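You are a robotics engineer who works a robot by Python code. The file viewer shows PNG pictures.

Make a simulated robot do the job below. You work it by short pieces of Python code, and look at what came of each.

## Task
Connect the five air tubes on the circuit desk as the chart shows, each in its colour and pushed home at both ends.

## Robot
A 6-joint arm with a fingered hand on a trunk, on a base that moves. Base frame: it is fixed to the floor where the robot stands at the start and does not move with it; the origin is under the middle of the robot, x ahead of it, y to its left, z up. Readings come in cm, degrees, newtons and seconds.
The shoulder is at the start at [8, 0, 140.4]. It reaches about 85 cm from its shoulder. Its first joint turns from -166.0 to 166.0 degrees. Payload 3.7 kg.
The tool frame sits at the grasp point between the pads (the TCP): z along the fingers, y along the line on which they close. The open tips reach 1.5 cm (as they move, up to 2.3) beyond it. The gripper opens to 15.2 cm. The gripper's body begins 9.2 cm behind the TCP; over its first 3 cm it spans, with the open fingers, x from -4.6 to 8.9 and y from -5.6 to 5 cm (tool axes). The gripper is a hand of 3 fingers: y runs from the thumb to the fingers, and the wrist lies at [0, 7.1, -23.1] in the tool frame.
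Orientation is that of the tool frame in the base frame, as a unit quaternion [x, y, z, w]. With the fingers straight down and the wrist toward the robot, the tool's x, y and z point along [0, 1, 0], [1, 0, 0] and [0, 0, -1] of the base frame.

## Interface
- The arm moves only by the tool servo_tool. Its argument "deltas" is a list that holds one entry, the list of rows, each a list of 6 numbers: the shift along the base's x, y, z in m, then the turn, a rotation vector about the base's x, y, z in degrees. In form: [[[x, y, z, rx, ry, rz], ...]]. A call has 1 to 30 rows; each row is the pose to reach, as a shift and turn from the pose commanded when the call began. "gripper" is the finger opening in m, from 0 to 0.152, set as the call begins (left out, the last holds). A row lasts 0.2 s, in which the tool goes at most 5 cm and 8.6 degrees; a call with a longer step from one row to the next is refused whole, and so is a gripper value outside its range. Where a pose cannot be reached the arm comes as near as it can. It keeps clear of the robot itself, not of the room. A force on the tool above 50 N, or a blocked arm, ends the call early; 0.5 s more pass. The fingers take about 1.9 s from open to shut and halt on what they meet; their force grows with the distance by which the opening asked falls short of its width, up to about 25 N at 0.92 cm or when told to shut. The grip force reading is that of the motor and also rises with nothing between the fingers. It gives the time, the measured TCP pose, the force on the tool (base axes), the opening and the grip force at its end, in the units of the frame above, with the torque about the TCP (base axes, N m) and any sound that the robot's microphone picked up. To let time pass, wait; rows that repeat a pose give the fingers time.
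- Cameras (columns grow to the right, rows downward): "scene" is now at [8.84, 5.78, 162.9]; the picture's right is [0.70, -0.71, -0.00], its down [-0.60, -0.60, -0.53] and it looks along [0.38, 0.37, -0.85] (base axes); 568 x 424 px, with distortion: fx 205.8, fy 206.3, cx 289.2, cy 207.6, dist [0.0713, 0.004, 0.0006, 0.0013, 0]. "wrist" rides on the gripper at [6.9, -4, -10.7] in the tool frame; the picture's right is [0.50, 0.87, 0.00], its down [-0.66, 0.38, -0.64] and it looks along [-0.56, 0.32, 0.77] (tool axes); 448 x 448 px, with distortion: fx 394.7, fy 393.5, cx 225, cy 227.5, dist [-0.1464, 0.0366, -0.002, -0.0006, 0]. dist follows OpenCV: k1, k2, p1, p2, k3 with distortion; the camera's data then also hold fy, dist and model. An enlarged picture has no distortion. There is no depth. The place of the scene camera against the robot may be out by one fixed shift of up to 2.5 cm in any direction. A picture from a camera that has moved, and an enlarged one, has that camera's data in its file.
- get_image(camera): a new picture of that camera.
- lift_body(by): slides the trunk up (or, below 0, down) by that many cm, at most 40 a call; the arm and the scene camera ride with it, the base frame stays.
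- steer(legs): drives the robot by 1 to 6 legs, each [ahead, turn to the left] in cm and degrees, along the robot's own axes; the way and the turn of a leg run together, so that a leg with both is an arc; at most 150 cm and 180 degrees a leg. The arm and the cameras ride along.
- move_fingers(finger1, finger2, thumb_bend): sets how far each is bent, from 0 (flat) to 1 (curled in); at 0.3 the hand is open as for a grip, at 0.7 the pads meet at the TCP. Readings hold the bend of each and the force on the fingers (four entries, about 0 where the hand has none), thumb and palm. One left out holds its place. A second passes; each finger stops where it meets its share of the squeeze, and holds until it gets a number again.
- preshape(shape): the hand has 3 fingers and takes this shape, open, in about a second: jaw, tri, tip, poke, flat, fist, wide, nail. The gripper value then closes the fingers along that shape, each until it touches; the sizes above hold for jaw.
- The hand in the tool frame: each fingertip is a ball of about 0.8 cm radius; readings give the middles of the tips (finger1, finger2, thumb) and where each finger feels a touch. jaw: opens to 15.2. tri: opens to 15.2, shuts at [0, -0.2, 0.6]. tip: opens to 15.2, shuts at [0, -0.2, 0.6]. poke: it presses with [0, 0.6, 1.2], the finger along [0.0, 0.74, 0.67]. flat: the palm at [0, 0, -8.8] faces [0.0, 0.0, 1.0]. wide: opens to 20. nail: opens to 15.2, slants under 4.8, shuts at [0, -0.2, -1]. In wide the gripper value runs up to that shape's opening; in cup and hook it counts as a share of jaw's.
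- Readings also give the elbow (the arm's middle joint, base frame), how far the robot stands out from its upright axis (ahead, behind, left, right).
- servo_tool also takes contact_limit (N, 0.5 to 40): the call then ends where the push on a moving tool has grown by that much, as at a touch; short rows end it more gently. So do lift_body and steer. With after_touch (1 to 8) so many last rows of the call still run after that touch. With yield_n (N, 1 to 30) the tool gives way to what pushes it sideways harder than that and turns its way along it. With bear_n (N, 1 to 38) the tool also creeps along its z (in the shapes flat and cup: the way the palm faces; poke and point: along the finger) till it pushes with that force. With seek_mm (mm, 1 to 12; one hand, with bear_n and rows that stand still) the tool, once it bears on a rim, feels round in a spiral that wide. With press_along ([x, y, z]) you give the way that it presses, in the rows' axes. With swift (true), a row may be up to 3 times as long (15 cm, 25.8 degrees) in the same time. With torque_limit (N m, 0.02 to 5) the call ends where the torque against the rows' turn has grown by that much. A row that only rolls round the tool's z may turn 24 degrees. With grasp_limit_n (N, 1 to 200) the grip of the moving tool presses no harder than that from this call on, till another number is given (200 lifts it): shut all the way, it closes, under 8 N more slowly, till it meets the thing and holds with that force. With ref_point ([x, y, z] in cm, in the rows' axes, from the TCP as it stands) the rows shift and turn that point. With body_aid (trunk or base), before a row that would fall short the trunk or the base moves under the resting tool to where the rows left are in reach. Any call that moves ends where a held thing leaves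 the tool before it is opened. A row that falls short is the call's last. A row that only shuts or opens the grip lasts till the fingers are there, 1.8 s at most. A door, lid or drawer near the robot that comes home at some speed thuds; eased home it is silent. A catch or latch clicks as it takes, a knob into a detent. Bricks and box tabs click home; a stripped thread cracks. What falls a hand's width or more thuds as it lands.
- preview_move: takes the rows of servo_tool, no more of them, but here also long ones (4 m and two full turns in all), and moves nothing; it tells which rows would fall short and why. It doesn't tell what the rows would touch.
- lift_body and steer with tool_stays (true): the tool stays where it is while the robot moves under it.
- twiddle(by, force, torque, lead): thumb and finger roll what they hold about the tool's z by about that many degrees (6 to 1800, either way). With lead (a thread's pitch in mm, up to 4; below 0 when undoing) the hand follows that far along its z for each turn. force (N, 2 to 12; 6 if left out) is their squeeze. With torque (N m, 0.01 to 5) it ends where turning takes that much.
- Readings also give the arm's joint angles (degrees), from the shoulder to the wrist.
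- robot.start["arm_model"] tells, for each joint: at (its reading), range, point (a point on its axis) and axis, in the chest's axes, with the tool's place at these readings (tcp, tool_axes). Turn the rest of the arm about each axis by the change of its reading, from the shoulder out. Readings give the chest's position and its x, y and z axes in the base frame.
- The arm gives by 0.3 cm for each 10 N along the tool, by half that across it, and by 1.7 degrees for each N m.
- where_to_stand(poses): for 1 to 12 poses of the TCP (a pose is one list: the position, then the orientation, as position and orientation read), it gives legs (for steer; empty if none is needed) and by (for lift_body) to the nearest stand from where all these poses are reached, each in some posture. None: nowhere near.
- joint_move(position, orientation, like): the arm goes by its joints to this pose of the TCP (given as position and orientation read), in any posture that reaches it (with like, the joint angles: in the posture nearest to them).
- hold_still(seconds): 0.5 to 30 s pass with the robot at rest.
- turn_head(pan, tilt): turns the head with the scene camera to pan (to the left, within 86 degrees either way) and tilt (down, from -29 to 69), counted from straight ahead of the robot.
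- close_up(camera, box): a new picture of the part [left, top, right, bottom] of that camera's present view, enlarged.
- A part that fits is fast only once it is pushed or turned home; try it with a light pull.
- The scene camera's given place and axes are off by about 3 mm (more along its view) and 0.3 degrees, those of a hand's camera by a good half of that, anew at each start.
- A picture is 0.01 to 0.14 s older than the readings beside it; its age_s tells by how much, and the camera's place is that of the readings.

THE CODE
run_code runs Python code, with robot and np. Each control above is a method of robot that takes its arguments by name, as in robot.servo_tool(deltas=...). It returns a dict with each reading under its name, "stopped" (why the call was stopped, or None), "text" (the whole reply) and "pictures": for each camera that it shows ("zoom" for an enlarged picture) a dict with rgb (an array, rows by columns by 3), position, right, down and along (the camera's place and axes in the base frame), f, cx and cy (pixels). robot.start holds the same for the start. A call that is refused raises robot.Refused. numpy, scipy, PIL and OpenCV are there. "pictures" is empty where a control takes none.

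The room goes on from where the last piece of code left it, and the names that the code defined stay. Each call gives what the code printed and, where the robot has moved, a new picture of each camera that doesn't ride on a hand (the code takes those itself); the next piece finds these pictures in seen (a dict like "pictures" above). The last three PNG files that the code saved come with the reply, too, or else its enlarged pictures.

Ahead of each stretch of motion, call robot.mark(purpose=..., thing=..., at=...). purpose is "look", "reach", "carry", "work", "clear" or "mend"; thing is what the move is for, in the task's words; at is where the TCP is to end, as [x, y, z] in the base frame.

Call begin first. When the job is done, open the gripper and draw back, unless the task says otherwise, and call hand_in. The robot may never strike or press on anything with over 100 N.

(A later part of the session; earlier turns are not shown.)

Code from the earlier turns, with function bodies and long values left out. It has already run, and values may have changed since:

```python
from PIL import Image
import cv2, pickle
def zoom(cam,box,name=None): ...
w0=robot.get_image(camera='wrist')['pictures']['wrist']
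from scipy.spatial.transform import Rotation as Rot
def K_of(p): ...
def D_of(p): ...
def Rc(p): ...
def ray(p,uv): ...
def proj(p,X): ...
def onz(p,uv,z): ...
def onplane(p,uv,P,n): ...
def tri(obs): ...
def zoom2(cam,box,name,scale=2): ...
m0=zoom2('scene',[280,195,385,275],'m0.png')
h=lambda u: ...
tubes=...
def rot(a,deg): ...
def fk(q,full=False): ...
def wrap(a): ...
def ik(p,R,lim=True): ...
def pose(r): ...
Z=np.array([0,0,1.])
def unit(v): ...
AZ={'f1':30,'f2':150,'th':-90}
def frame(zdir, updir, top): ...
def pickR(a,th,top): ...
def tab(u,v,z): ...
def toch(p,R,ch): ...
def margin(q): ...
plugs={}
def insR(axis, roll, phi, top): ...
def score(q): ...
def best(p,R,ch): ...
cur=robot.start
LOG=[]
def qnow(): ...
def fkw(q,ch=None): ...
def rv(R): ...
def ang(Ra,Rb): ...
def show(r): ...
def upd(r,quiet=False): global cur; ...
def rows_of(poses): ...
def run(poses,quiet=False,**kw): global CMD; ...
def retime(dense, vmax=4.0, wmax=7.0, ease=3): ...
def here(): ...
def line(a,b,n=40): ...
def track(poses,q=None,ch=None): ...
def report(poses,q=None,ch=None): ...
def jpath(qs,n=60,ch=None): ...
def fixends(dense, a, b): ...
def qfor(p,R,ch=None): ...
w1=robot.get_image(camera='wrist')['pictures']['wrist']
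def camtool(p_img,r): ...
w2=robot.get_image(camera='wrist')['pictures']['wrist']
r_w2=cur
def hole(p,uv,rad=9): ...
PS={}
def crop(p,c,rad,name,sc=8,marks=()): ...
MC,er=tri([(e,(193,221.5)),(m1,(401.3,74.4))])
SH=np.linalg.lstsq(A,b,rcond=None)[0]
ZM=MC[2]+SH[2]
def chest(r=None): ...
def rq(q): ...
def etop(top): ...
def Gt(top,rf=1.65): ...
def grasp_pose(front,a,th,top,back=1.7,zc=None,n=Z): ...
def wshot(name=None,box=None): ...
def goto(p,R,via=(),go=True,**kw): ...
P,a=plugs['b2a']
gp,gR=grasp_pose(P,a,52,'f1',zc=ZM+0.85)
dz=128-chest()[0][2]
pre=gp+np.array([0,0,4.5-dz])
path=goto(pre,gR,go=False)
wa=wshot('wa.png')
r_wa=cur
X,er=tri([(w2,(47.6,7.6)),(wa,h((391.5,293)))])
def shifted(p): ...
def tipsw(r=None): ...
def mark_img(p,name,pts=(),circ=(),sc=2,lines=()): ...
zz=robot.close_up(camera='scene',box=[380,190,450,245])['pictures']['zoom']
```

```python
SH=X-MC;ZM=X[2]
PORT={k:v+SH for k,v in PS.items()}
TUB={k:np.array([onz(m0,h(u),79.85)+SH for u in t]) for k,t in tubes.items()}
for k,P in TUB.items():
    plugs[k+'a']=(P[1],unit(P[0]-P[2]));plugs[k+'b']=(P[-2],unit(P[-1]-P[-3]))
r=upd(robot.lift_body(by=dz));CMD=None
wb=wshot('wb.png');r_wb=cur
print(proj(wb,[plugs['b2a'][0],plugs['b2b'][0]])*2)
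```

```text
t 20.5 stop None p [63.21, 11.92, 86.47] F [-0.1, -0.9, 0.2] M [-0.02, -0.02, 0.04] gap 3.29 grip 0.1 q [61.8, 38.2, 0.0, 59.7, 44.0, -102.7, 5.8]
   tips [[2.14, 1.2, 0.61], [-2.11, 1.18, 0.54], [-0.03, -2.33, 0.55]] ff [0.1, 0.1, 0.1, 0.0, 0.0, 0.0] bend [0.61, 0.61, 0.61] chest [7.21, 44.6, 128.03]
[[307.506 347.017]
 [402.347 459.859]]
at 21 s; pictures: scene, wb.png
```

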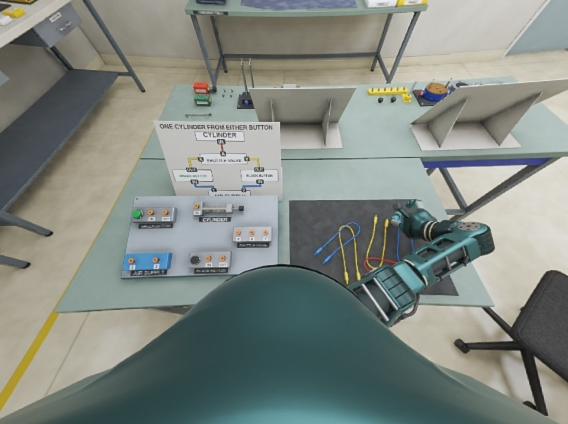

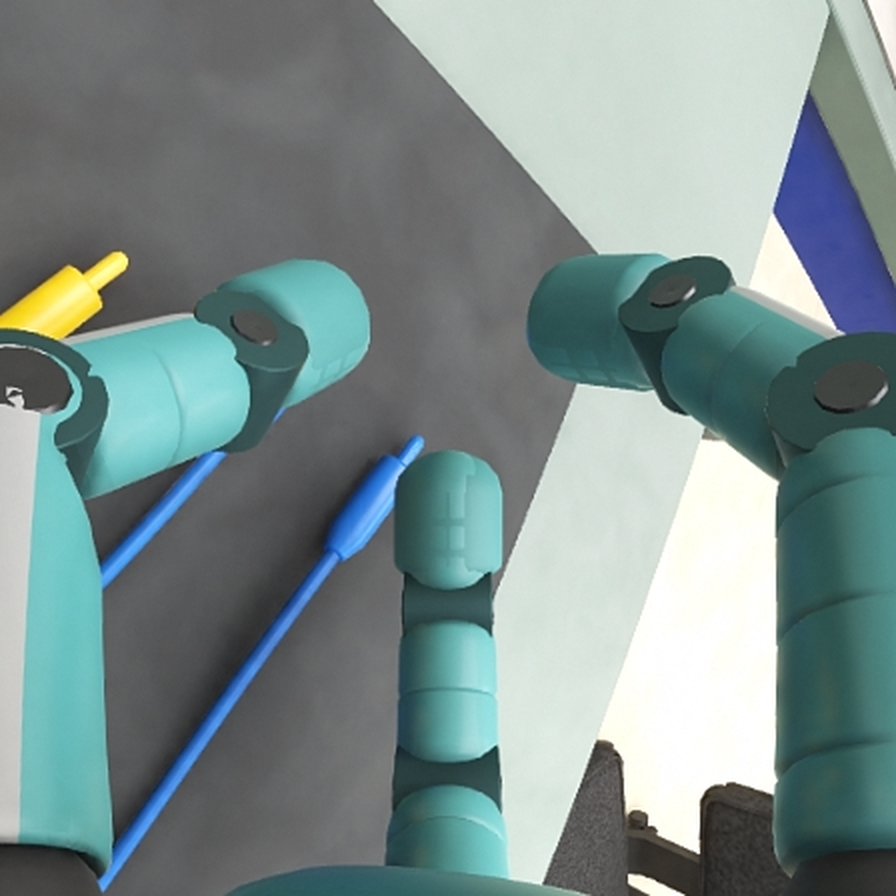

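```python
zb=wshot('a.png',[145,205,235,295]);zy=wshot('b.png',[0,110,75,185])
zs=zoom2('scene',[365,195,425,240],'c.png')
```

```text
at 21 s; pictures: a.png, b.png, c.png
```

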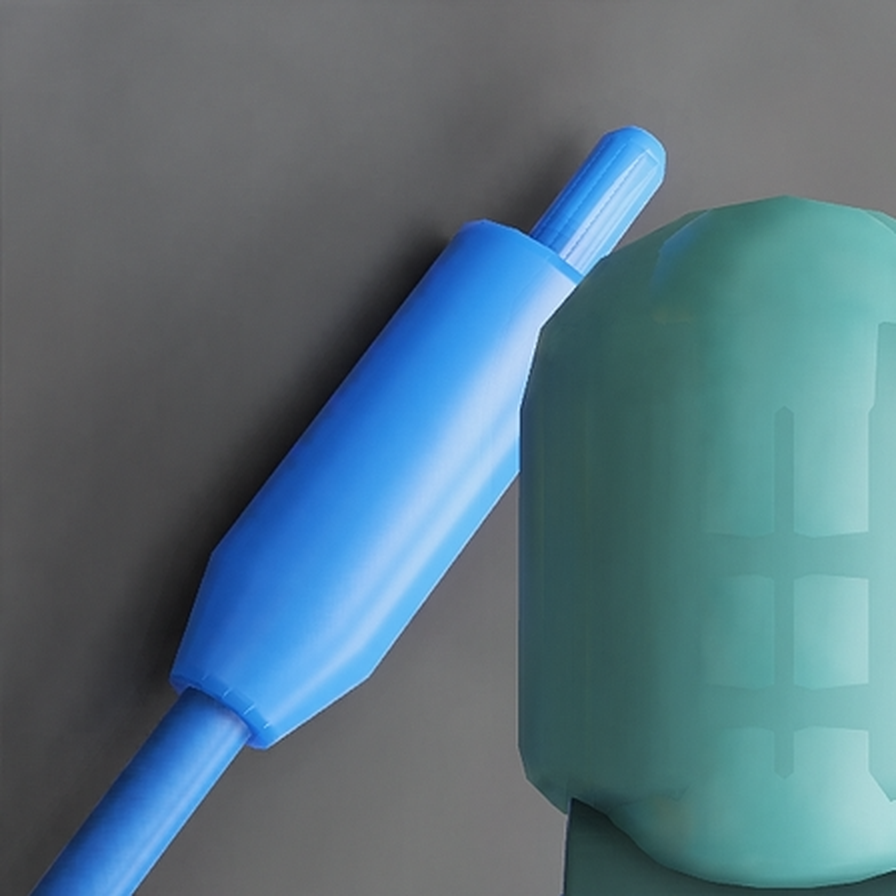

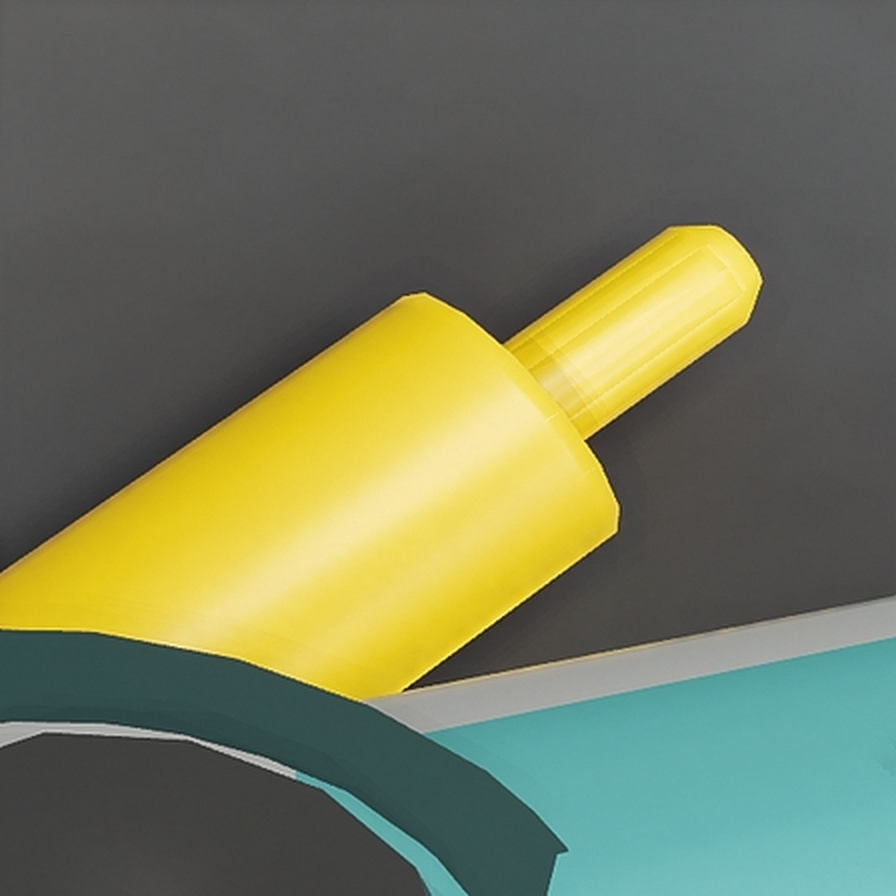

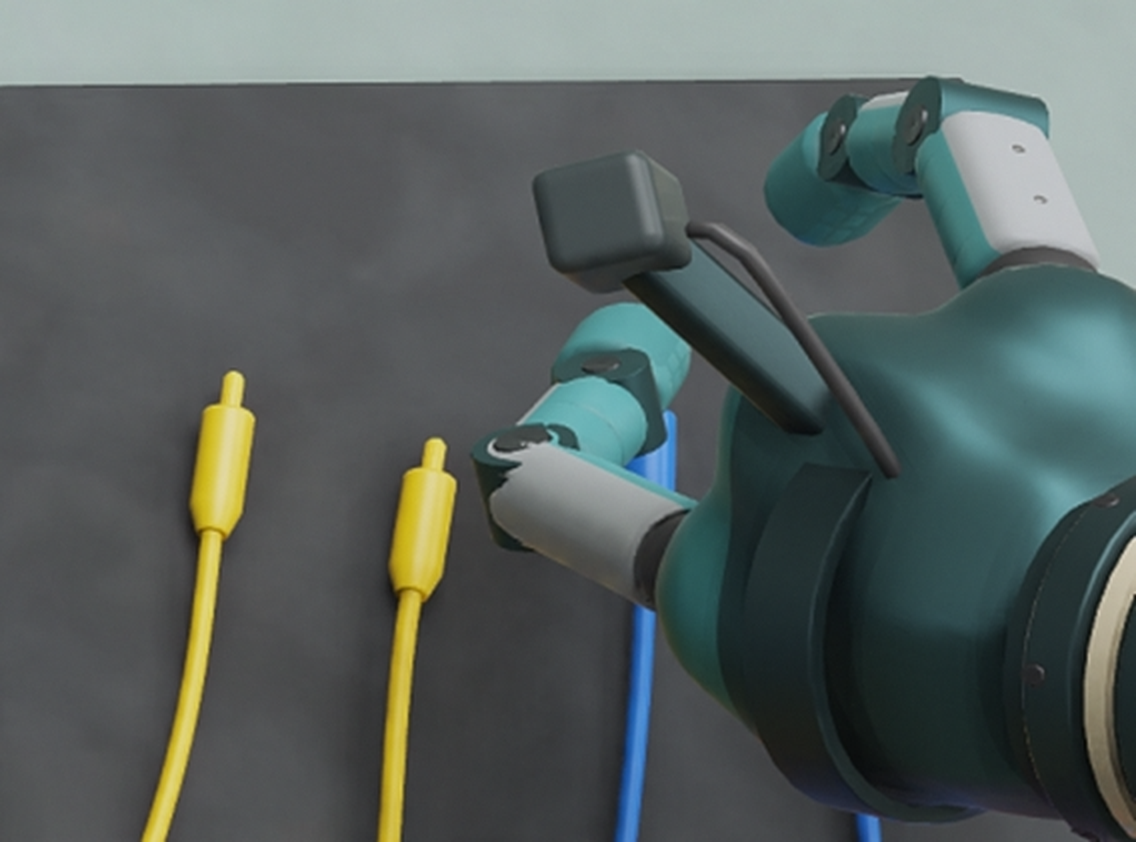

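```python
from scipy.optimize import least_squares
from scipy.spatial import ConvexHull
DIM=dict(R=.6,Lc=2.4,Lt=3.0,re=.35,rs=.23,ls=1.0,rt=.22)
def colmask(p,col):
    hsv=cv2.cvtColor(cv2.GaussianBlur(p['rgb'],(0,0),.6),cv2.COLOR_RGB2HSV).astype(int);H,S_,V_=hsv[...,0],hsv[...,1],hsv[...,2]
    if col=='b': m=(H>=99)&(H<=116)&(S_>70)&(V_>70)
    elif col=='y': m=(H>=20)&(H<=33)&(S_>75)&(V_>90)
    elif col=='r': m=((H<=5)|(H>=172))&(S_>75)&(V_>70)
    elif col=='o': m=(H>=7)&(H<=20)&(S_>110)&(V_>90)
    m=cv2.morphologyEx(m.astype(np.uint8),cv2.MORPH_CLOSE,np.ones((3,3),np.uint8))
    fing=((H>=72)&(H<=97)&(S_>62)).astype(np.uint8);fing=cv2.morphologyEx(fing,cv2.MORPH_OPEN,np.ones((5,5),np.uint8))
    return m,fing
def edges(p,col,keep=None):
    m,fing=colmask(p,col)
    cs=cv2.findContours(m,cv2.RETR_EXTERNAL,cv2.CHAIN_APPROX_NONE)[0]
    E=np.vstack([c[:,0] for c in cs if len(c)>30]);f=cv2.dilate(fing,np.ones((7,7),np.uint8));Hh,Ww=m.shape
    ok=(f[E[:,1],E[:,0]]==0)&(E[:,0]>1)&(E[:,1]>1)&(E[:,0]<Ww-2)&(E[:,1]<Hh-2)
    return E[ok].astype(float)
TH_=np.linspace(0,2*np.pi,28,endpoint=False)
def parts(F,a,D):
    a=unit(a);e1=unit(np.cross(a,[.3,.5,.81]));e2=np.cross(a,e1);C=np.outer(np.cos(TH_),e1)+np.outer(np.sin(TH_),e2)
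    ring=lambda s,r:F+s*a+r*C
    return [np.vstack([ring(0,D['rs']),ring(D['ls']-.09,D['rs']),ring(D['ls'],D['rs']-.08)]),
            np.vstack([ring(0,D['R']-.05),ring(-.05,D['R']),ring(-D['Lc'],D['R']),ring(-D['Lt'],D['re'])]),
            np.vstack([ring(-D['Lt'],D['rt']),ring(-D['Lt']-.7,D['rt'])])]
def sdist(p,E,F,a,D):
    out=[]
    for X in parts(F,a,D):
        eq=ConvexHull(proj(p,X)).equations;out.append((E@eq[:,:2].T+eq[:,2]).max(1))
    return np.min(out,0)
def draw_plug(p,F,a,name,E=None,D=None,sc=2):
    im=np.array(Image.fromarray(p['rgb']).resize((p['rgb'].shape[1]*sc,p['rgb'].shape[0]*sc),Image.LANCZOS))
    if E is not None:
        for x in E: cv2.circle(im,tuple(int(round(v)) for v in (x+.5)*sc-.5),1,(0,255,0),-1)
    for X in parts(F,a,D or DIM)[:2]:
        uv=proj(p,X);cv2.polylines(im,[np.round((uv[ConvexHull(uv).vertices]+.5)*sc-.5).astype(np.int32)],True,(255,0,255),1)
    Image.fromarray(im).save(name)
def near_edges(p,E,F,a,tol=.45):
    s=p['f']/((F-p['position'])@p['along']);d=sdist(p,E,F,a,DIM)
    uv=proj(p,[F,F-a*(DIM['Lt']+.3)]);t=(E-uv[0])@(uv[1]-uv[0])/np.sum((uv[1]-uv[0])**2)
    return E[(np.abs(d)<tol*s)&(t<1)]
hz=lambda yaw:np.array([np.cos(yaw),np.sin(yaw),0])
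Fb,ab=plugs['b2b'];Fy,ay=plugs['y2b']
Eb=near_edges(zb,edges(zb,'b'),Fb,ab);Ey=near_edges(zy,edges(zy,'y'),Fy,ay)
keys=list(DIM)
def res(x):
    D=dict(zip(keys,x[6:]));z=ZM+D['R']
    return np.r_[sdist(zb,Eb,np.r_[x[:2],z],hz(x[2]),D)+.5,sdist(zy,Ey,np.r_[x[3:5],z],hz(x[5]),D)+.5]
x0=np.r_[Fb[:2],np.arctan2(ab[1],ab[0]),Fy[:2],np.arctan2(ay[1],ay[0]),list(DIM.values())]
o=least_squares(res,x0,loss='soft_l1',f_scale=1.5,diff_step=None);x=o.x;print(x0[:6],x[:6],dict(zip(keys,np.round(x[6:],3))),np.median(np.abs(o.fun)))
Dn=dict(zip(keys,x[6:]))
draw_plug(zb,np.r_[x[:2],ZM+Dn['R']],hz(x[2]),'a.png',Eb,Dn);draw_plug(zy,np.r_[x[3:5],ZM+Dn['R']],hz(x[5]),'b.png',Ey,Dn)
```

```text
[64.52   8.089 -0.071 62.337 16.639 -0.201] [64.364  8.012 -0.076 62.266 16.567 -0.175] {'R': np.float64(0.508), 'Lc': np.float64(2.246), 'Lt': np.float64(2.867), 're': np.float64(0.303), 'rs': np.float64(0.205), 'ls': np.float64(0.986), 'rt': np.float64(0.208)} 0.3363616703307173
at 21 s; pictures: a.png, b.png
```

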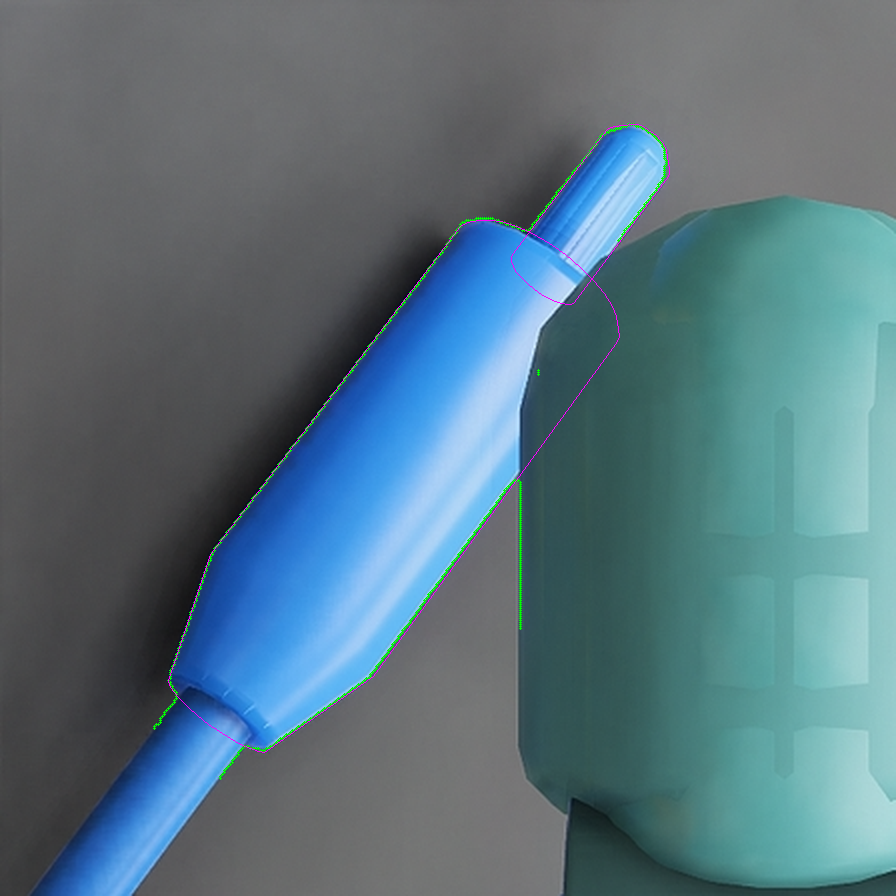

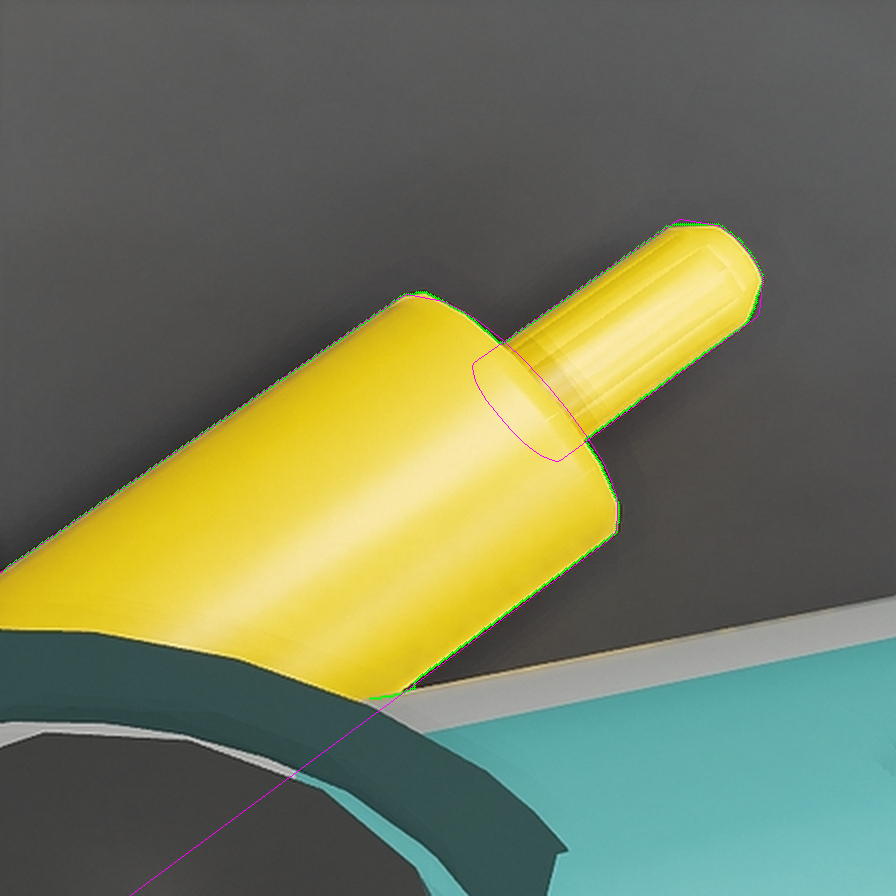

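```python
DIM=dict(R=.5,Lc=2.22,Lt=2.83,re=.3,rs=.2,ls=.98,rt=.2)
for im_,r_ in ((w1,LOG[0]),(w2,r_w2),(wa,r_wa),(wb,r_wb)):
    t=camtool(im_,r_);print(t['position'],t['along'],t['right'])
def Gt(top,rf=1.5): return -0.5*rf*etop(top)+np.array([0,0,0.58])
off=np.array([-.11,-.075,0])
P,a=plugs['b2a'];P=P+off
gp,gR=grasp_pose(P,a,50,'f1',back=1.55,zc=ZM+0.85)
path=retime(line(here(),(gp+[0,0,1.3],gR)),vmax=1.5,ease=2);report(path)
r=run(path+path[-1:],gripper=0.024)
wc=wshot('wc.png');zc=wshot('a.png',[150,130,290,270])
```

```text
[  6.803  -3.931 -10.658] [-0.557  0.322  0.766] [ 0.499  0.867 -0.002]
[  6.979  -3.926 -10.661] [-0.557  0.324  0.764] [ 0.502  0.865 -0.   ]
[  6.897  -3.965 -10.677] [-0.558  0.319  0.766] [ 0.497  0.868 -0.   ]
[  7.017  -4.067 -10.593] [-0.557  0.322  0.766] [ 0.499  0.867 -0.001]
5 rows; qmin [  61.   38.   52.   42. -102.    2.] qmax [ 62.  39.  59.  44. -98.   5.] end [ 61.  39.  52.  42. -98.   2.] maxstep 2.7
t 21.8 stop None p [63.34, 12.31, 83.09] F [-0.9, -0.2, 0.5] M [-0.01, 0.0, 0.0] gap 2.37 grip 0.1 q [61.1, 38.6, 0.0, 52.7, 42.0, -98.3, 3.0]
   tips [[1.63, 1.0, 0.59], [-1.65, 1.06, 0.6], [0.01, -2.0, 0.58]] ff [0.1, 0.0, 0.0, 0.0, 0.0, 0.0] bend [0.64, 0.64, 0.64] chest [7.21, 44.61, 128.03]
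   >> joints allow a turn about the tool's z of: [150.0, -180.0]
at 22 s; pictures: scene, wc.png, a.png
```

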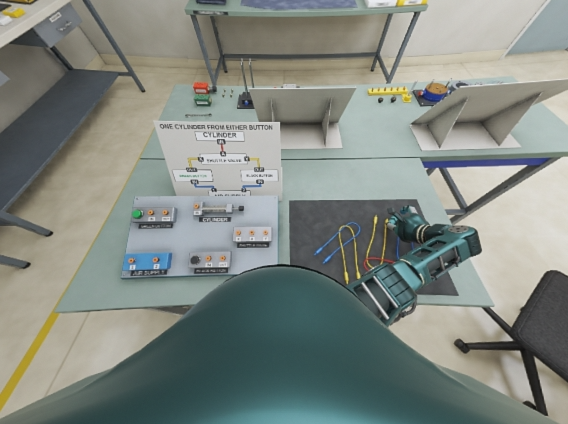

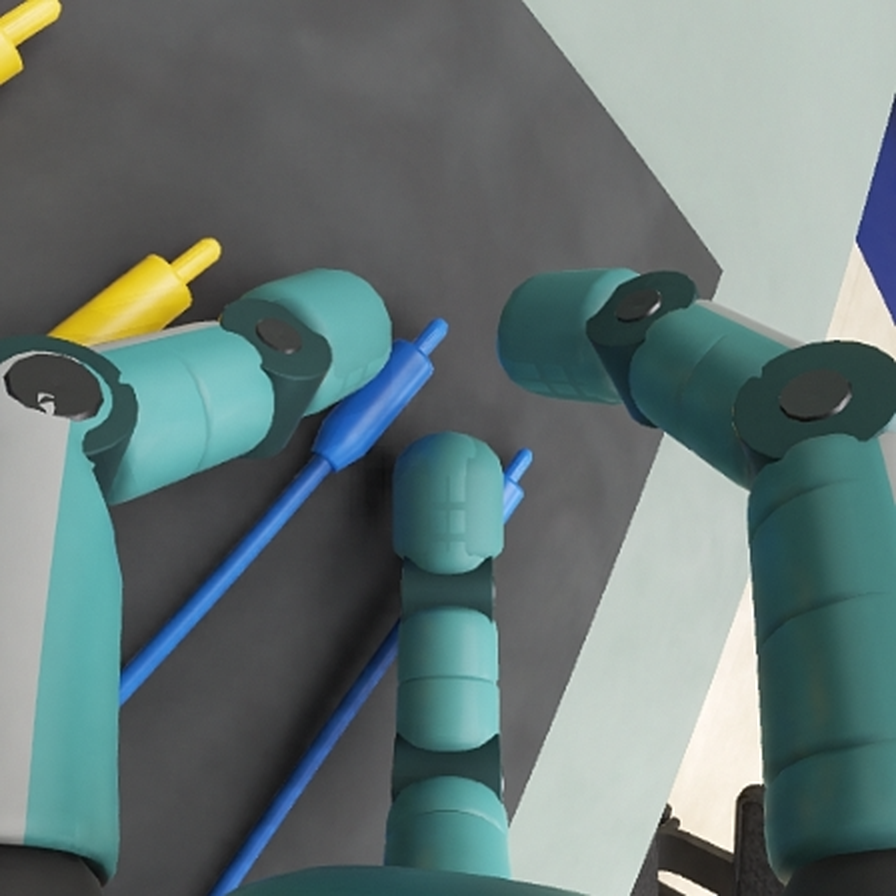

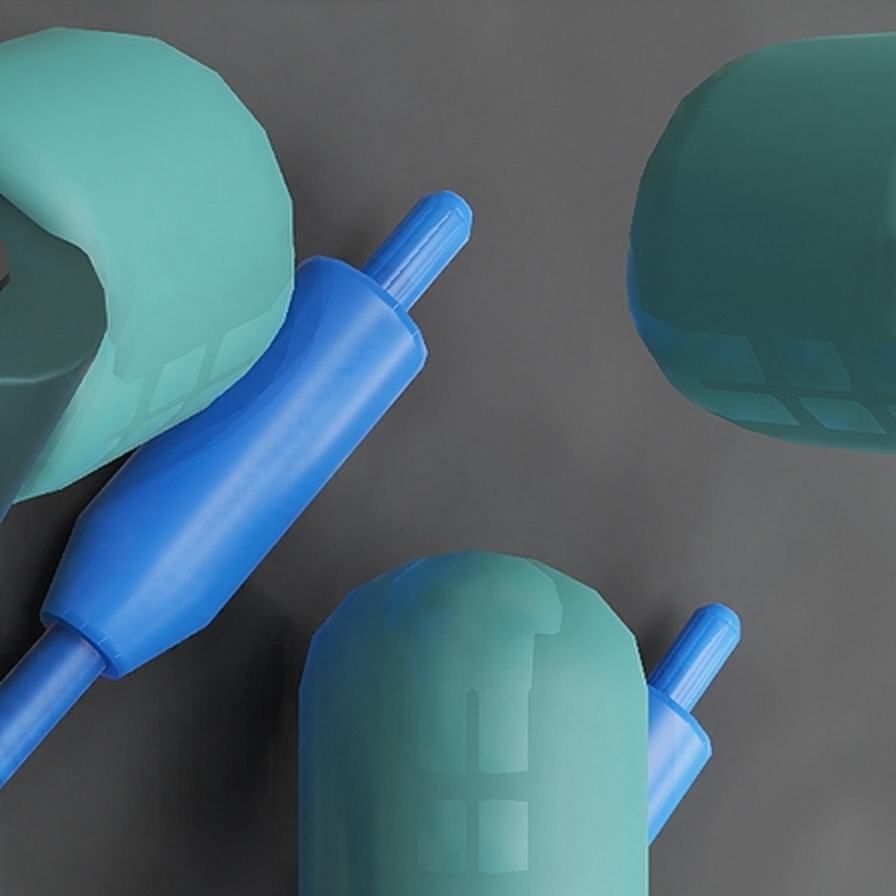

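```python
CT=[]
def addcal(im_,r_):
    t=camtool(im_,r_);CT.append((t['position'],Rot.from_matrix(Rc(t))))
for im_,r_ in ((w0,robot.start),(w1,LOG[0]),(w2,r_w2),(wa,r_wa),(wb,r_wb),(wc,cur)): addcal(im_,r_)
def camT(): return np.mean([c[0] for c in CT],0),Rot.concatenate([c[1] for c in CT]).mean().as_matrix()
print(camT())
def truepose(im):
    c,Rct=camT();u_,_,v_=np.linalg.svd(Rc(im));R=u_@v_@Rct.T;return im['position']-R@c,R
def fit_plug(views,col,F,a,mode='free',tol=.45,name=None,n=Z,quiet=False):
    # mode: 'flat' (in the plane through F, normal n), 'level' (height free too), 'free'
    F=np.array(F,float);a=unit(a);EE=[edges(p,col) for p in views]
    for it,tl in enumerate((tol,.15,.06)):
        Es=[near_edges(p,E,F,a,tl) for p,E in zip(views,EE)]
        e1=unit(np.cross(n,a));e2=np.cross(a,e1)
        def un(x):
            x=np.r_[x,np.zeros(5-len(x))];return F+x[0]*a+x[1]*e1+x[3]*e2,unit(a+x[2]*e1+x[4]*e2)
        f=lambda x:np.concatenate([sdist(p,E,*un(x),DIM)+.1 for p,E in zip(views,Es)])
        o=least_squares(f,np.zeros({'flat':3,'level':4,'free':5}[mode]),loss='soft_l1',f_scale=1.0,x_scale=.1);F,a=un(o.x)
    if not quiet: print('fit',mode,F,a,'n',len(o.fun),'med',np.round(np.median(np.abs(o.fun)),2))
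    if name: draw_plug(views[0],F,a,name,Es[0])
    return F,a
for m in ('flat','level','free'): F1,a1_=fit_plug([zc],'b',np.r_[P[:2],ZM+.5],a,m,name='a.png')
print(P,a,truepose(wc)[0],gp)
print('mat corner',tri([(wa,h((391.5,293))),(wc,h((722,271)))]))
```

```text
(array([  6.904,  -4.011, -10.674]), array([[ 0.499, -0.663, -0.558],
       [ 0.866,  0.382,  0.322],
       [-0.   , -0.644,  0.765]]))
fit flat [64.529 12.197 80.593] [ 0.995 -0.095  0.   ] n 467 med 0.68
fit level [64.452 12.299 80.756] [ 0.995 -0.095  0.   ] n 467 med 0.35
fit free [64.47  12.279 80.725] [ 0.996 -0.085  0.02 ] n 467 med 0.33
[64.644 12.02  80.698] [ 0.997 -0.079  0.   ] [63.15  12.482 83.025] [63.137 12.139 81.891]
mat corner (array([75.413,  4.247, 79.824]), [0.045971661977944764, 0.045971661977943376])
at 22 s; pictures: a.png
```

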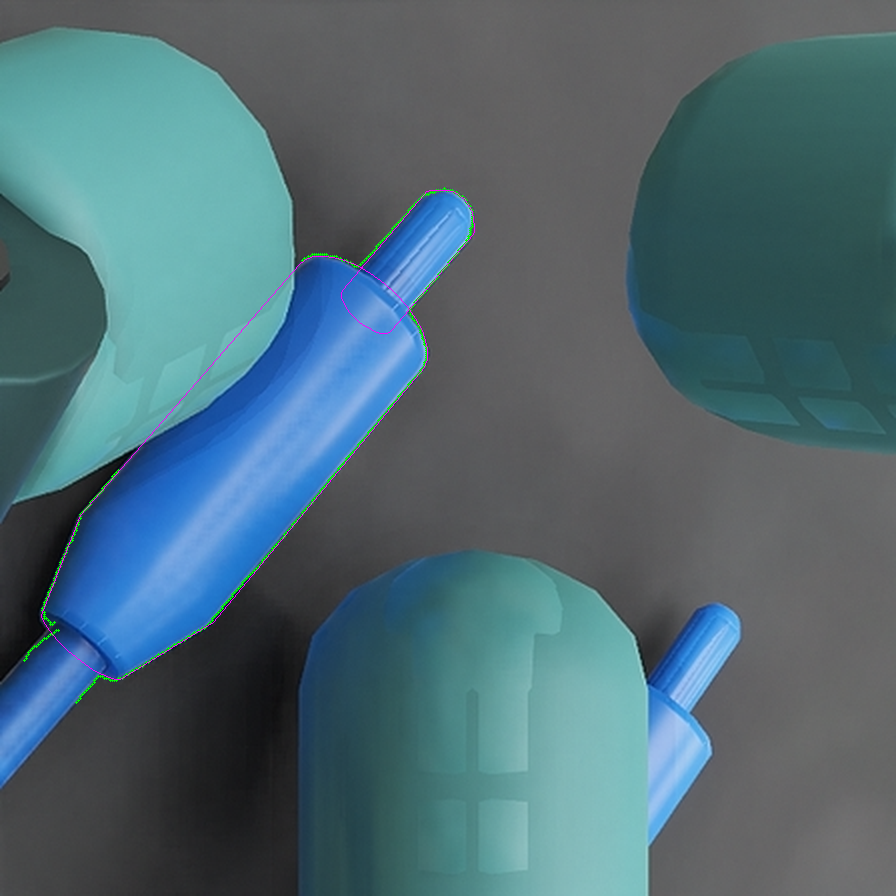

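```python
F1,a1_=fit_plug([zc],'b',np.r_[P[:2],ZM+.5],a,'level')
CMD=truepose(wc)
gp,gR=grasp_pose(F1,a1_,50,'f1',back=1.55,zc=F1[2]+0.3)
print(gp-CMD[0],ang(gR,CMD[1]))
p0=CMD[0]
path=[(np.r_[gp[:2],p0[2]-.25],gR)]+[(gp+[0,0,d],gR) for d in (.3,.15,0.,-.12,-.24,-.36,-.48)]
r=run(path,contact_limit=2.0)
wd=wshot();zd=wshot('a.png',[150,130,290,270]);print(truepose(wd)[0]-gp)
```

```text
fit level [64.452 12.299 80.756] [ 0.995 -0.095  0.   ] n 467 med 0.35
[-0.204 -0.039 -1.022] 0.6910181186425333
t 23.1 stop stopped in row 4: the force on the tool changed by as much as was asked; the commanded pose now lies on the row's line, as far along as the tool got p [62.93, 12.2, 82.54] F [0.1, 0.2, 0.3] M [0.0, -0.03, 0.02] gap 2.37 grip 0.0 q [61.3, 38.1, 0.0, 52.3, 41.9, -97.5, 2.6]
   tips [[1.63, 1.0, 0.59], [-1.65, 1.06, 0.6], [0.01, -2.0, 0.58]] ff [0.0, 0.1, 0.1, 0.0, 0.6, 0.0] bend [0.64, 0.64, 0.64] chest [7.2, 44.6, 128.03]
   >> touch: [-, -, [-0.48, -2.16, 1.63]]
   >> joints allow a turn about the tool's z of: [150.0, -180.0]
   >> stopped in row 4: the force on the tool changed by as much as was asked; the commanded pose now lies on the row's line, as far along as the tool got
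[-0.017 -0.161  0.509]
at 23 s; pictures: scene, a.png
```

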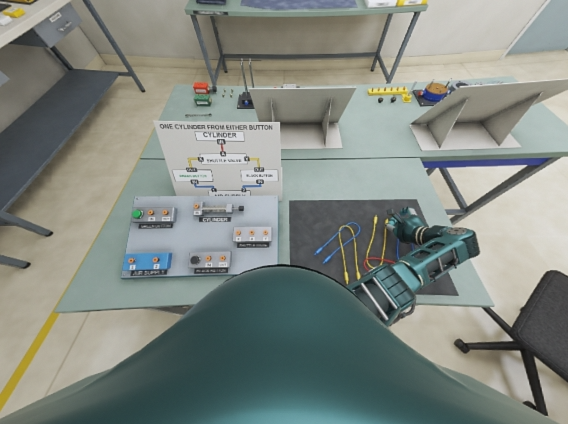

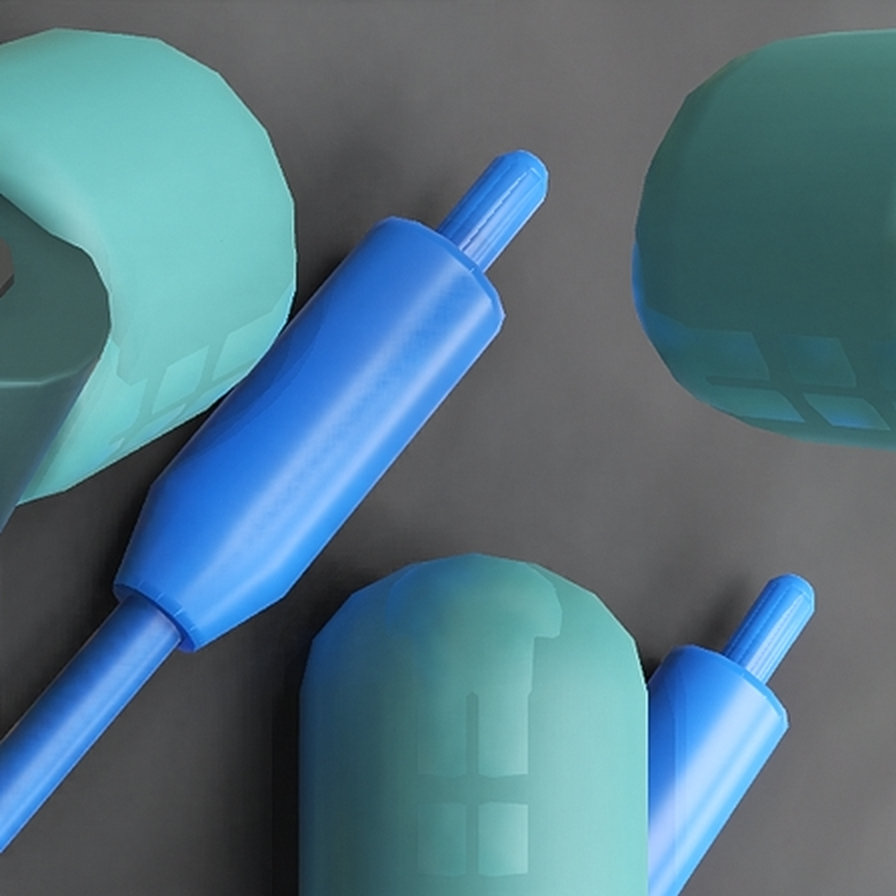

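```python
def intool(im):
    c,Rct=camT();q=dict(im);q['position']=c;q['right'],q['down'],q['along']=Rct.T;return q
tp=truepose(wd)
Ft,at=fit_plug([intool(zd)],'b',tp[1].T@(F1-tp[0]),tp[1].T@a1_,'free')
lat=np.cross(Z,etop('f1'))
print('lateral',Ft@lat,at@lat,'phi',np.degrees(np.arctan2(at@etop('f1'),at[2])),'G rel',(Gt('f1')-Ft)@at,np.linalg.norm(np.cross(Gt('f1')-Ft,at)))
p0,R0n=here()
robot.mark(purpose='reach',thing='blue air tube, first plug',at=(p0-[0,0,.3]).tolist())
r=run([(p0-[0,0,d],R0n) for d in (.1,.2,.28,.3,.3,.3,.3)],gripper=0.0,grasp_limit_n=6)
ze=wshot('a.png',[150,130,290,270])
```

```text
fit free [-0.24  -0.168  2.284] [0.572 0.323 0.754] n 528 med 0.27
lateral -0.025686240771851825 -0.006658201287269486 phi 41.05320715708424 G rel -1.586192524681107 0.7740006169313041
t 24.6 stop None p [62.98, 12.11, 82.14] F [0.2, -0.6, 1.8] M [0.02, -0.02, 0.01] gap 0.46 grip 6.0 q [61.4, 38.4, 0.0, 51.1, 41.8, -96.8, 1.9]
   tips [[0.53, 0.31, 0.42], [-0.92, 0.58, 0.67], [-0.01, -1.04, 0.58]] ff [0.0, 5.8, 0.0, 0.1, 7.3, 0.0] bend [0.72, 0.68, 0.69] chest [7.19, 44.61, 128.03]
   >> mean force: [0.34, -0.11, 1.37]
   >> touch: [-, [-0.8, 0.15, 0.77], [-0.33, -0.56, 0.73]]
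   >> joints allow a turn about the tool's z of: [150.0, -180.0]
at 25 s; pictures: scene, a.png
```

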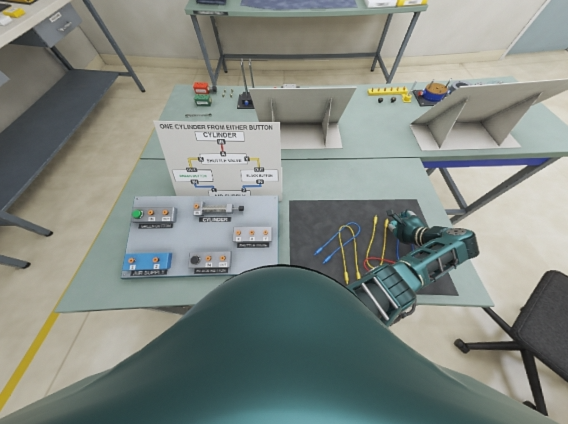

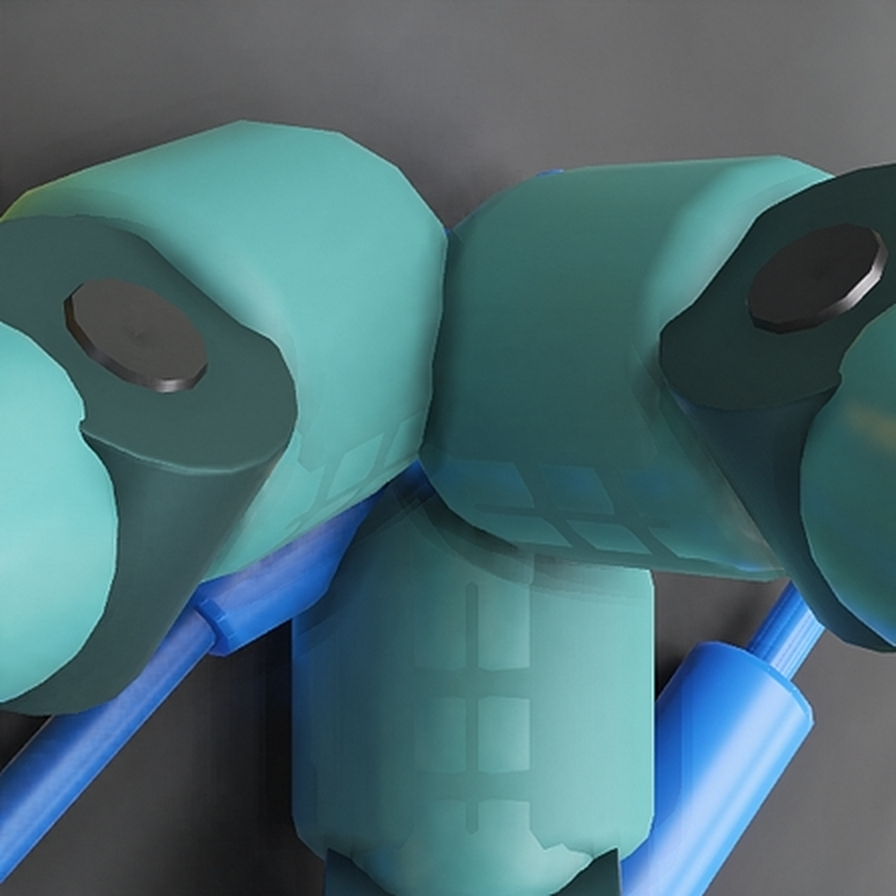

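```python
upt=np.array([.663,.383,-.643])
draw_plug(intool(ze),Ft+0.33*upt,at,'a.png')
we=wshot('b.png')
zs=zoom2('scene',[375,198,415,228],'c.png')
```

```text
at 25 s; pictures: a.png, b.png, c.png
```

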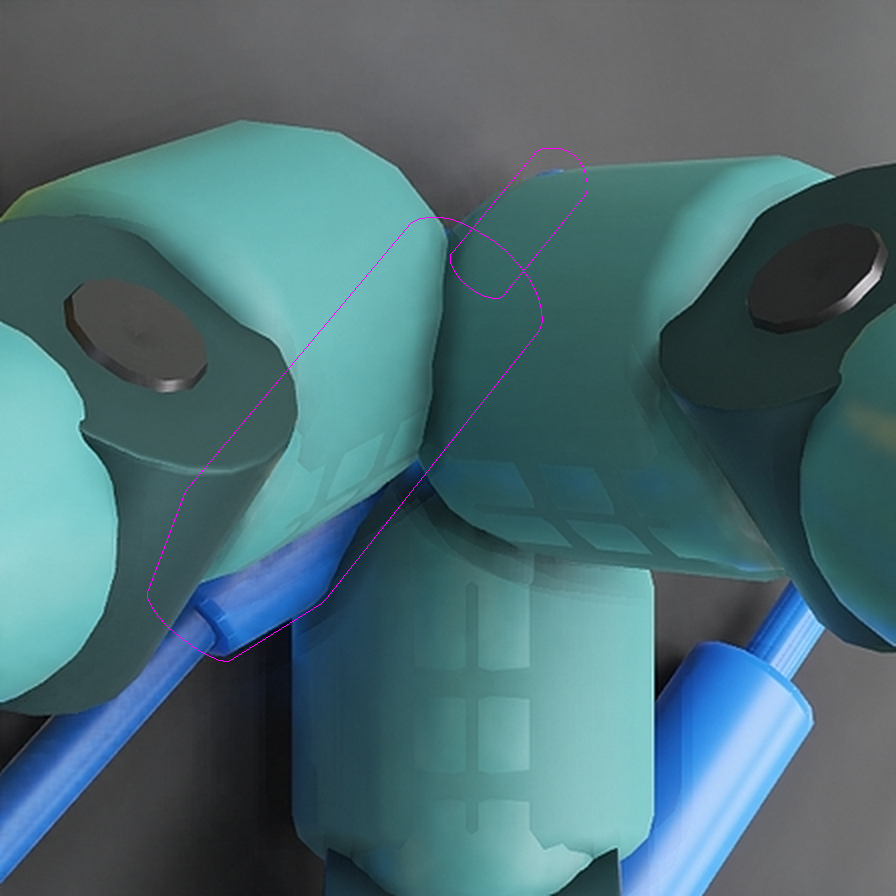

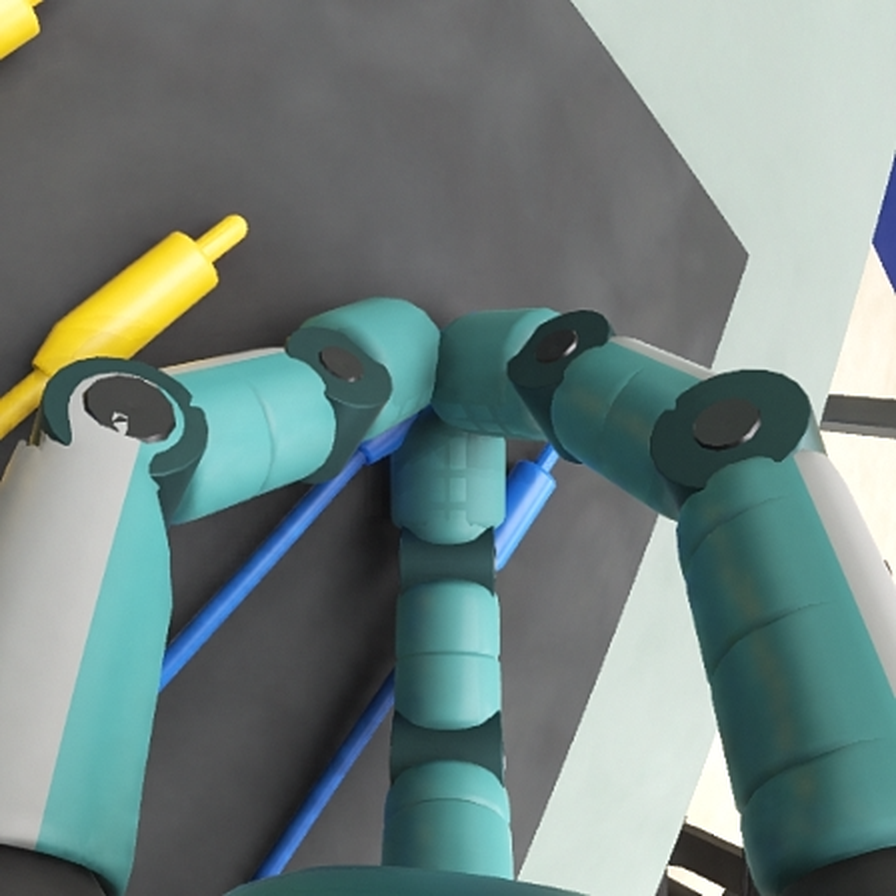

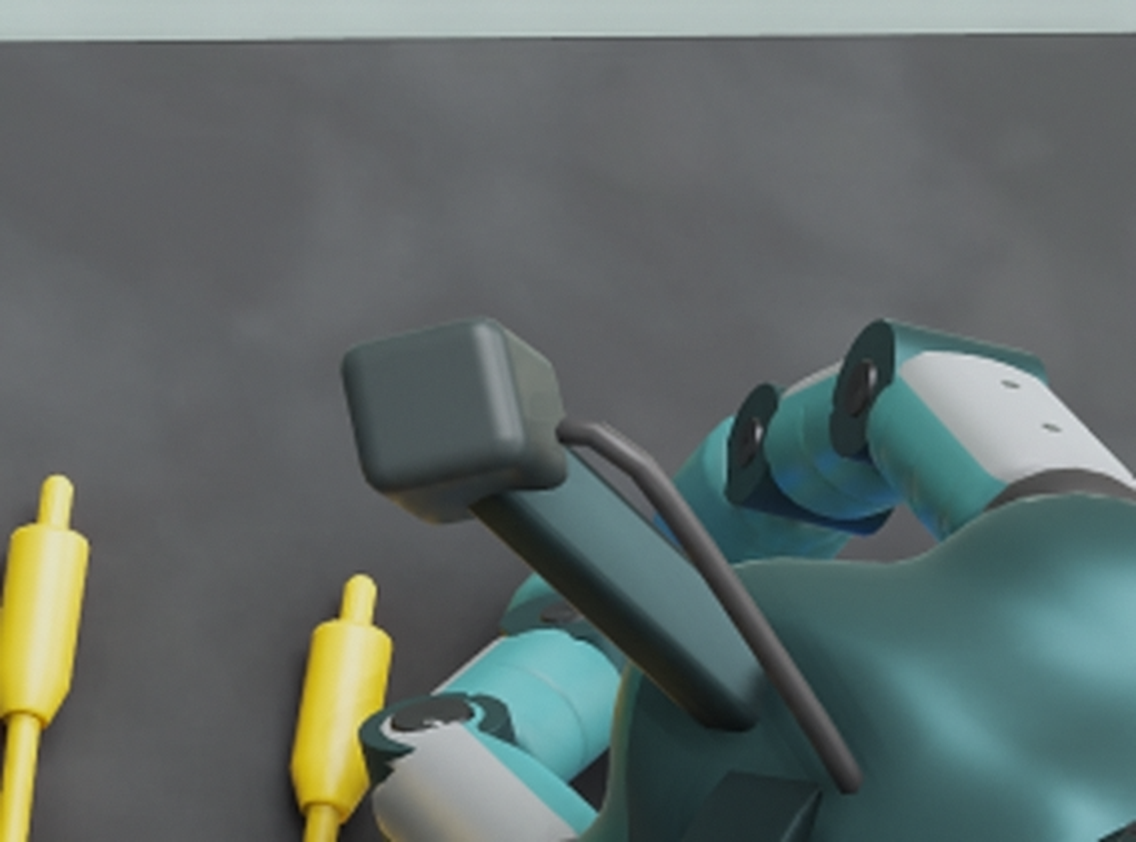

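```python
p0,R0n=here()
robot.mark(purpose='carry',thing='blue air tube, first plug',at=(p0+[0,0,3.3]).tolist())
r=run([(p0+[0,0,d],R0n) for d in (0,.15,.5,1.1,1.9,2.7,3.3)],gripper=0.0,grasp_limit_n=14)
zf=wshot('a.png',[150,130,290,270]);wf=wshot('b.png')
```

```text
t 26.2 stop stopped in row 6: the held thing left the tool; the commanded pose is now the measured one p [62.93, 12.11, 83.75] F [-0.7, 0.7, -0.9] M [0.0, -0.02, 0.0] gap 0.31 grip 14.4 q [61.3, 38.1, 0.0, 55.1, 42.2, -99.5, 4.4]
   tips [[0.53, 0.31, 0.42], [-0.68, 0.44, 0.33], [-0.01, -0.67, 0.54]] ff [0.0, 0.0, 0.1, 0.0, 0.1, 0.0] bend [0.71, 0.71, 0.69] chest [7.23, 44.58, 128.03]
   >> joints allow a turn about the tool's z of: [150.0, -180.0]
   >> stopped in row 6: the held thing left the tool; the commanded pose is now the measured one
at 26 s; pictures: scene, a.png, b.png
```

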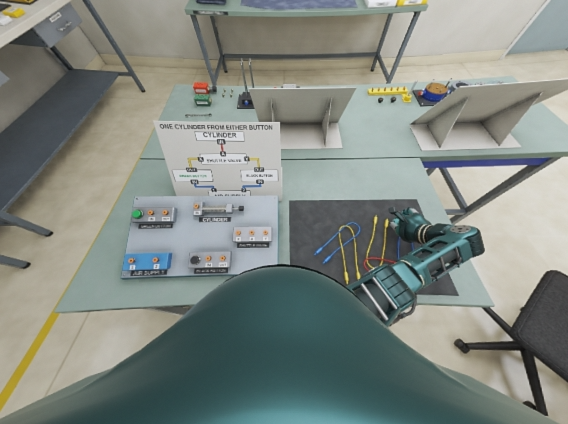

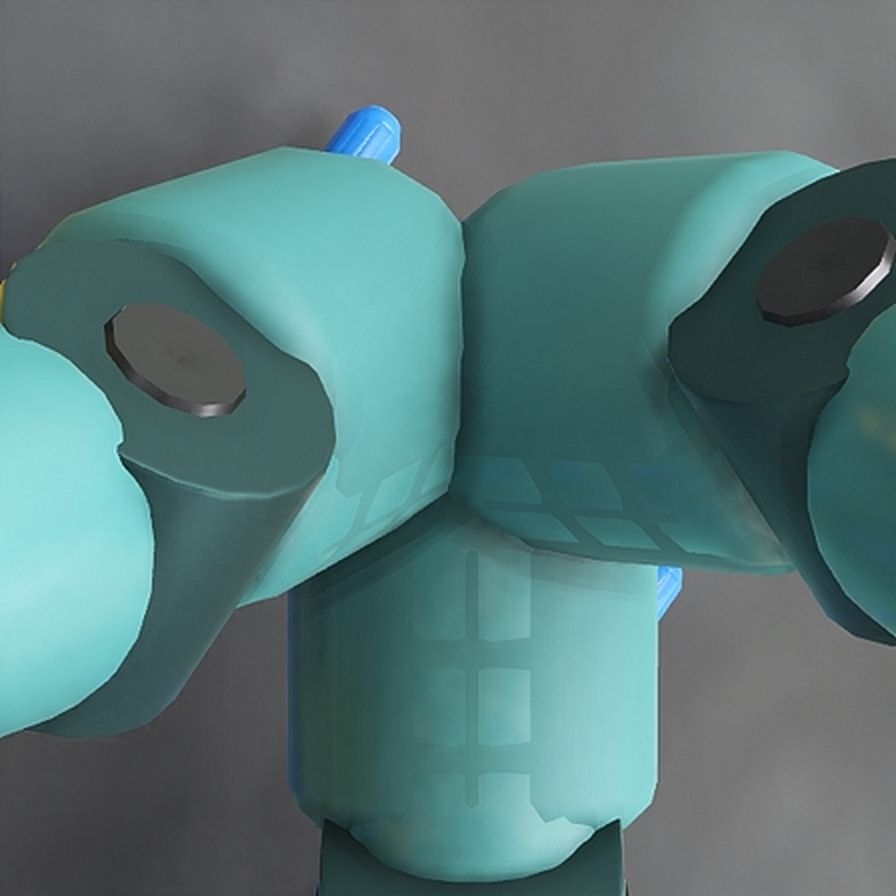

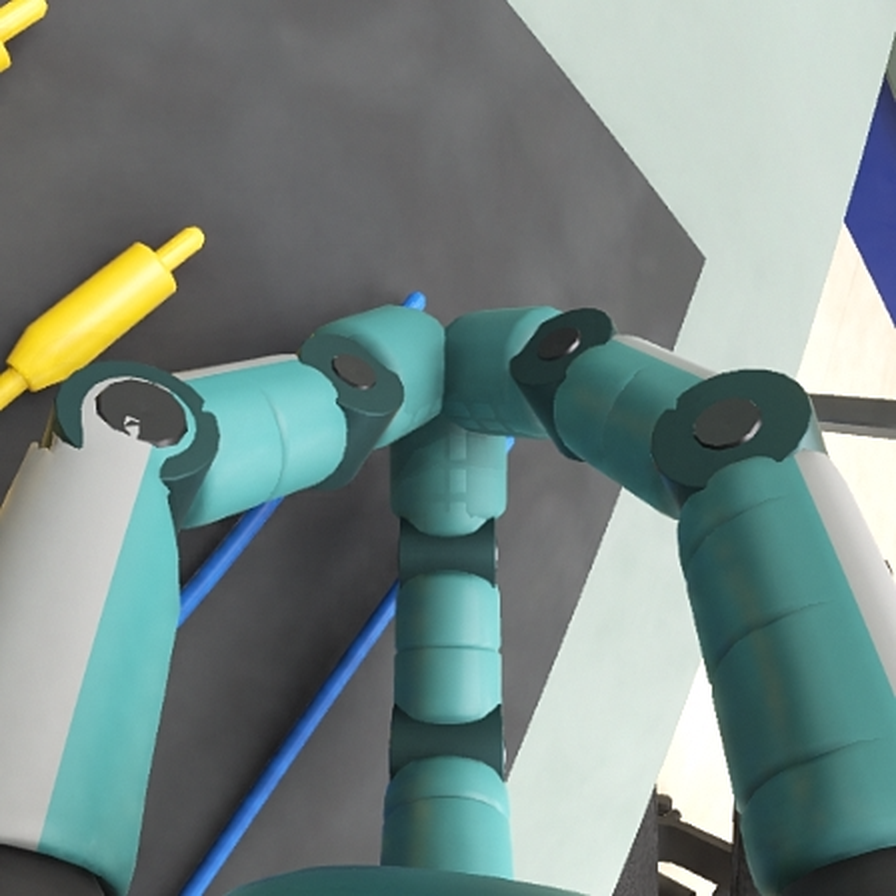

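```python
p0,R0n=here()
robot.mark(purpose='mend',thing='blue air tube, first plug',at=(p0+[0,0,4.5]).tolist())
r=run(retime(line((p0,R0n),(p0+[0,0,4.5],R0n)),vmax=2,ease=1),True)
r=upd(robot.preshape(shape='nail'))
p0,R0n=here()
r=run([(p0-[0,0,d],R0n) for d in (0,0,0,0,.1,.3,.6,.9,1.0)],gripper=0.024)
wg=wshot('b.png');zs=zoom2('scene',[370,190,420,228],'c.png')
```

```text
t 28.4 stop None p [62.97, 12.14, 88.18] F [0.1, -0.2, 0.5] M [0.01, 0.03, 0.0] gap 14.08 grip 0.1 q [61.4, 38.0, 0.0, 65.0, 43.7, -106.8, 11.3]
   tips [[6.85, 3.97, 0.73], [-6.88, 4.0, 0.78], [0.0, -8.23, 0.73]] ff [0.0, 0.0, 0.1, 0.1, 0.0, 0.0] bend [0.32, 0.32, 0.33] chest [7.21, 44.59, 128.03]
t 32.8 stop None p [62.97, 12.11, 87.19] F [0.8, -0.6, -0.9] M [0.0, -0.03, -0.01] gap 2.47 grip 0.0 q [61.4, 38.0, 0.0, 63.0, 43.3, -105.2, 9.8]
   tips [[1.82, 1.05, -0.98], [-1.85, 0.98, -0.98], [0.01, -2.01, -0.99]] ff [0.1, 0.0, 0.1, 0.0, 0.1, 0.0] bend [0.7, 0.7, 0.56] chest [7.21, 44.59, 128.03]
   >> joints allow a turn about the tool's z of: [150.0, -190.0]
at 33 s; pictures: scene, b.png, c.png
```

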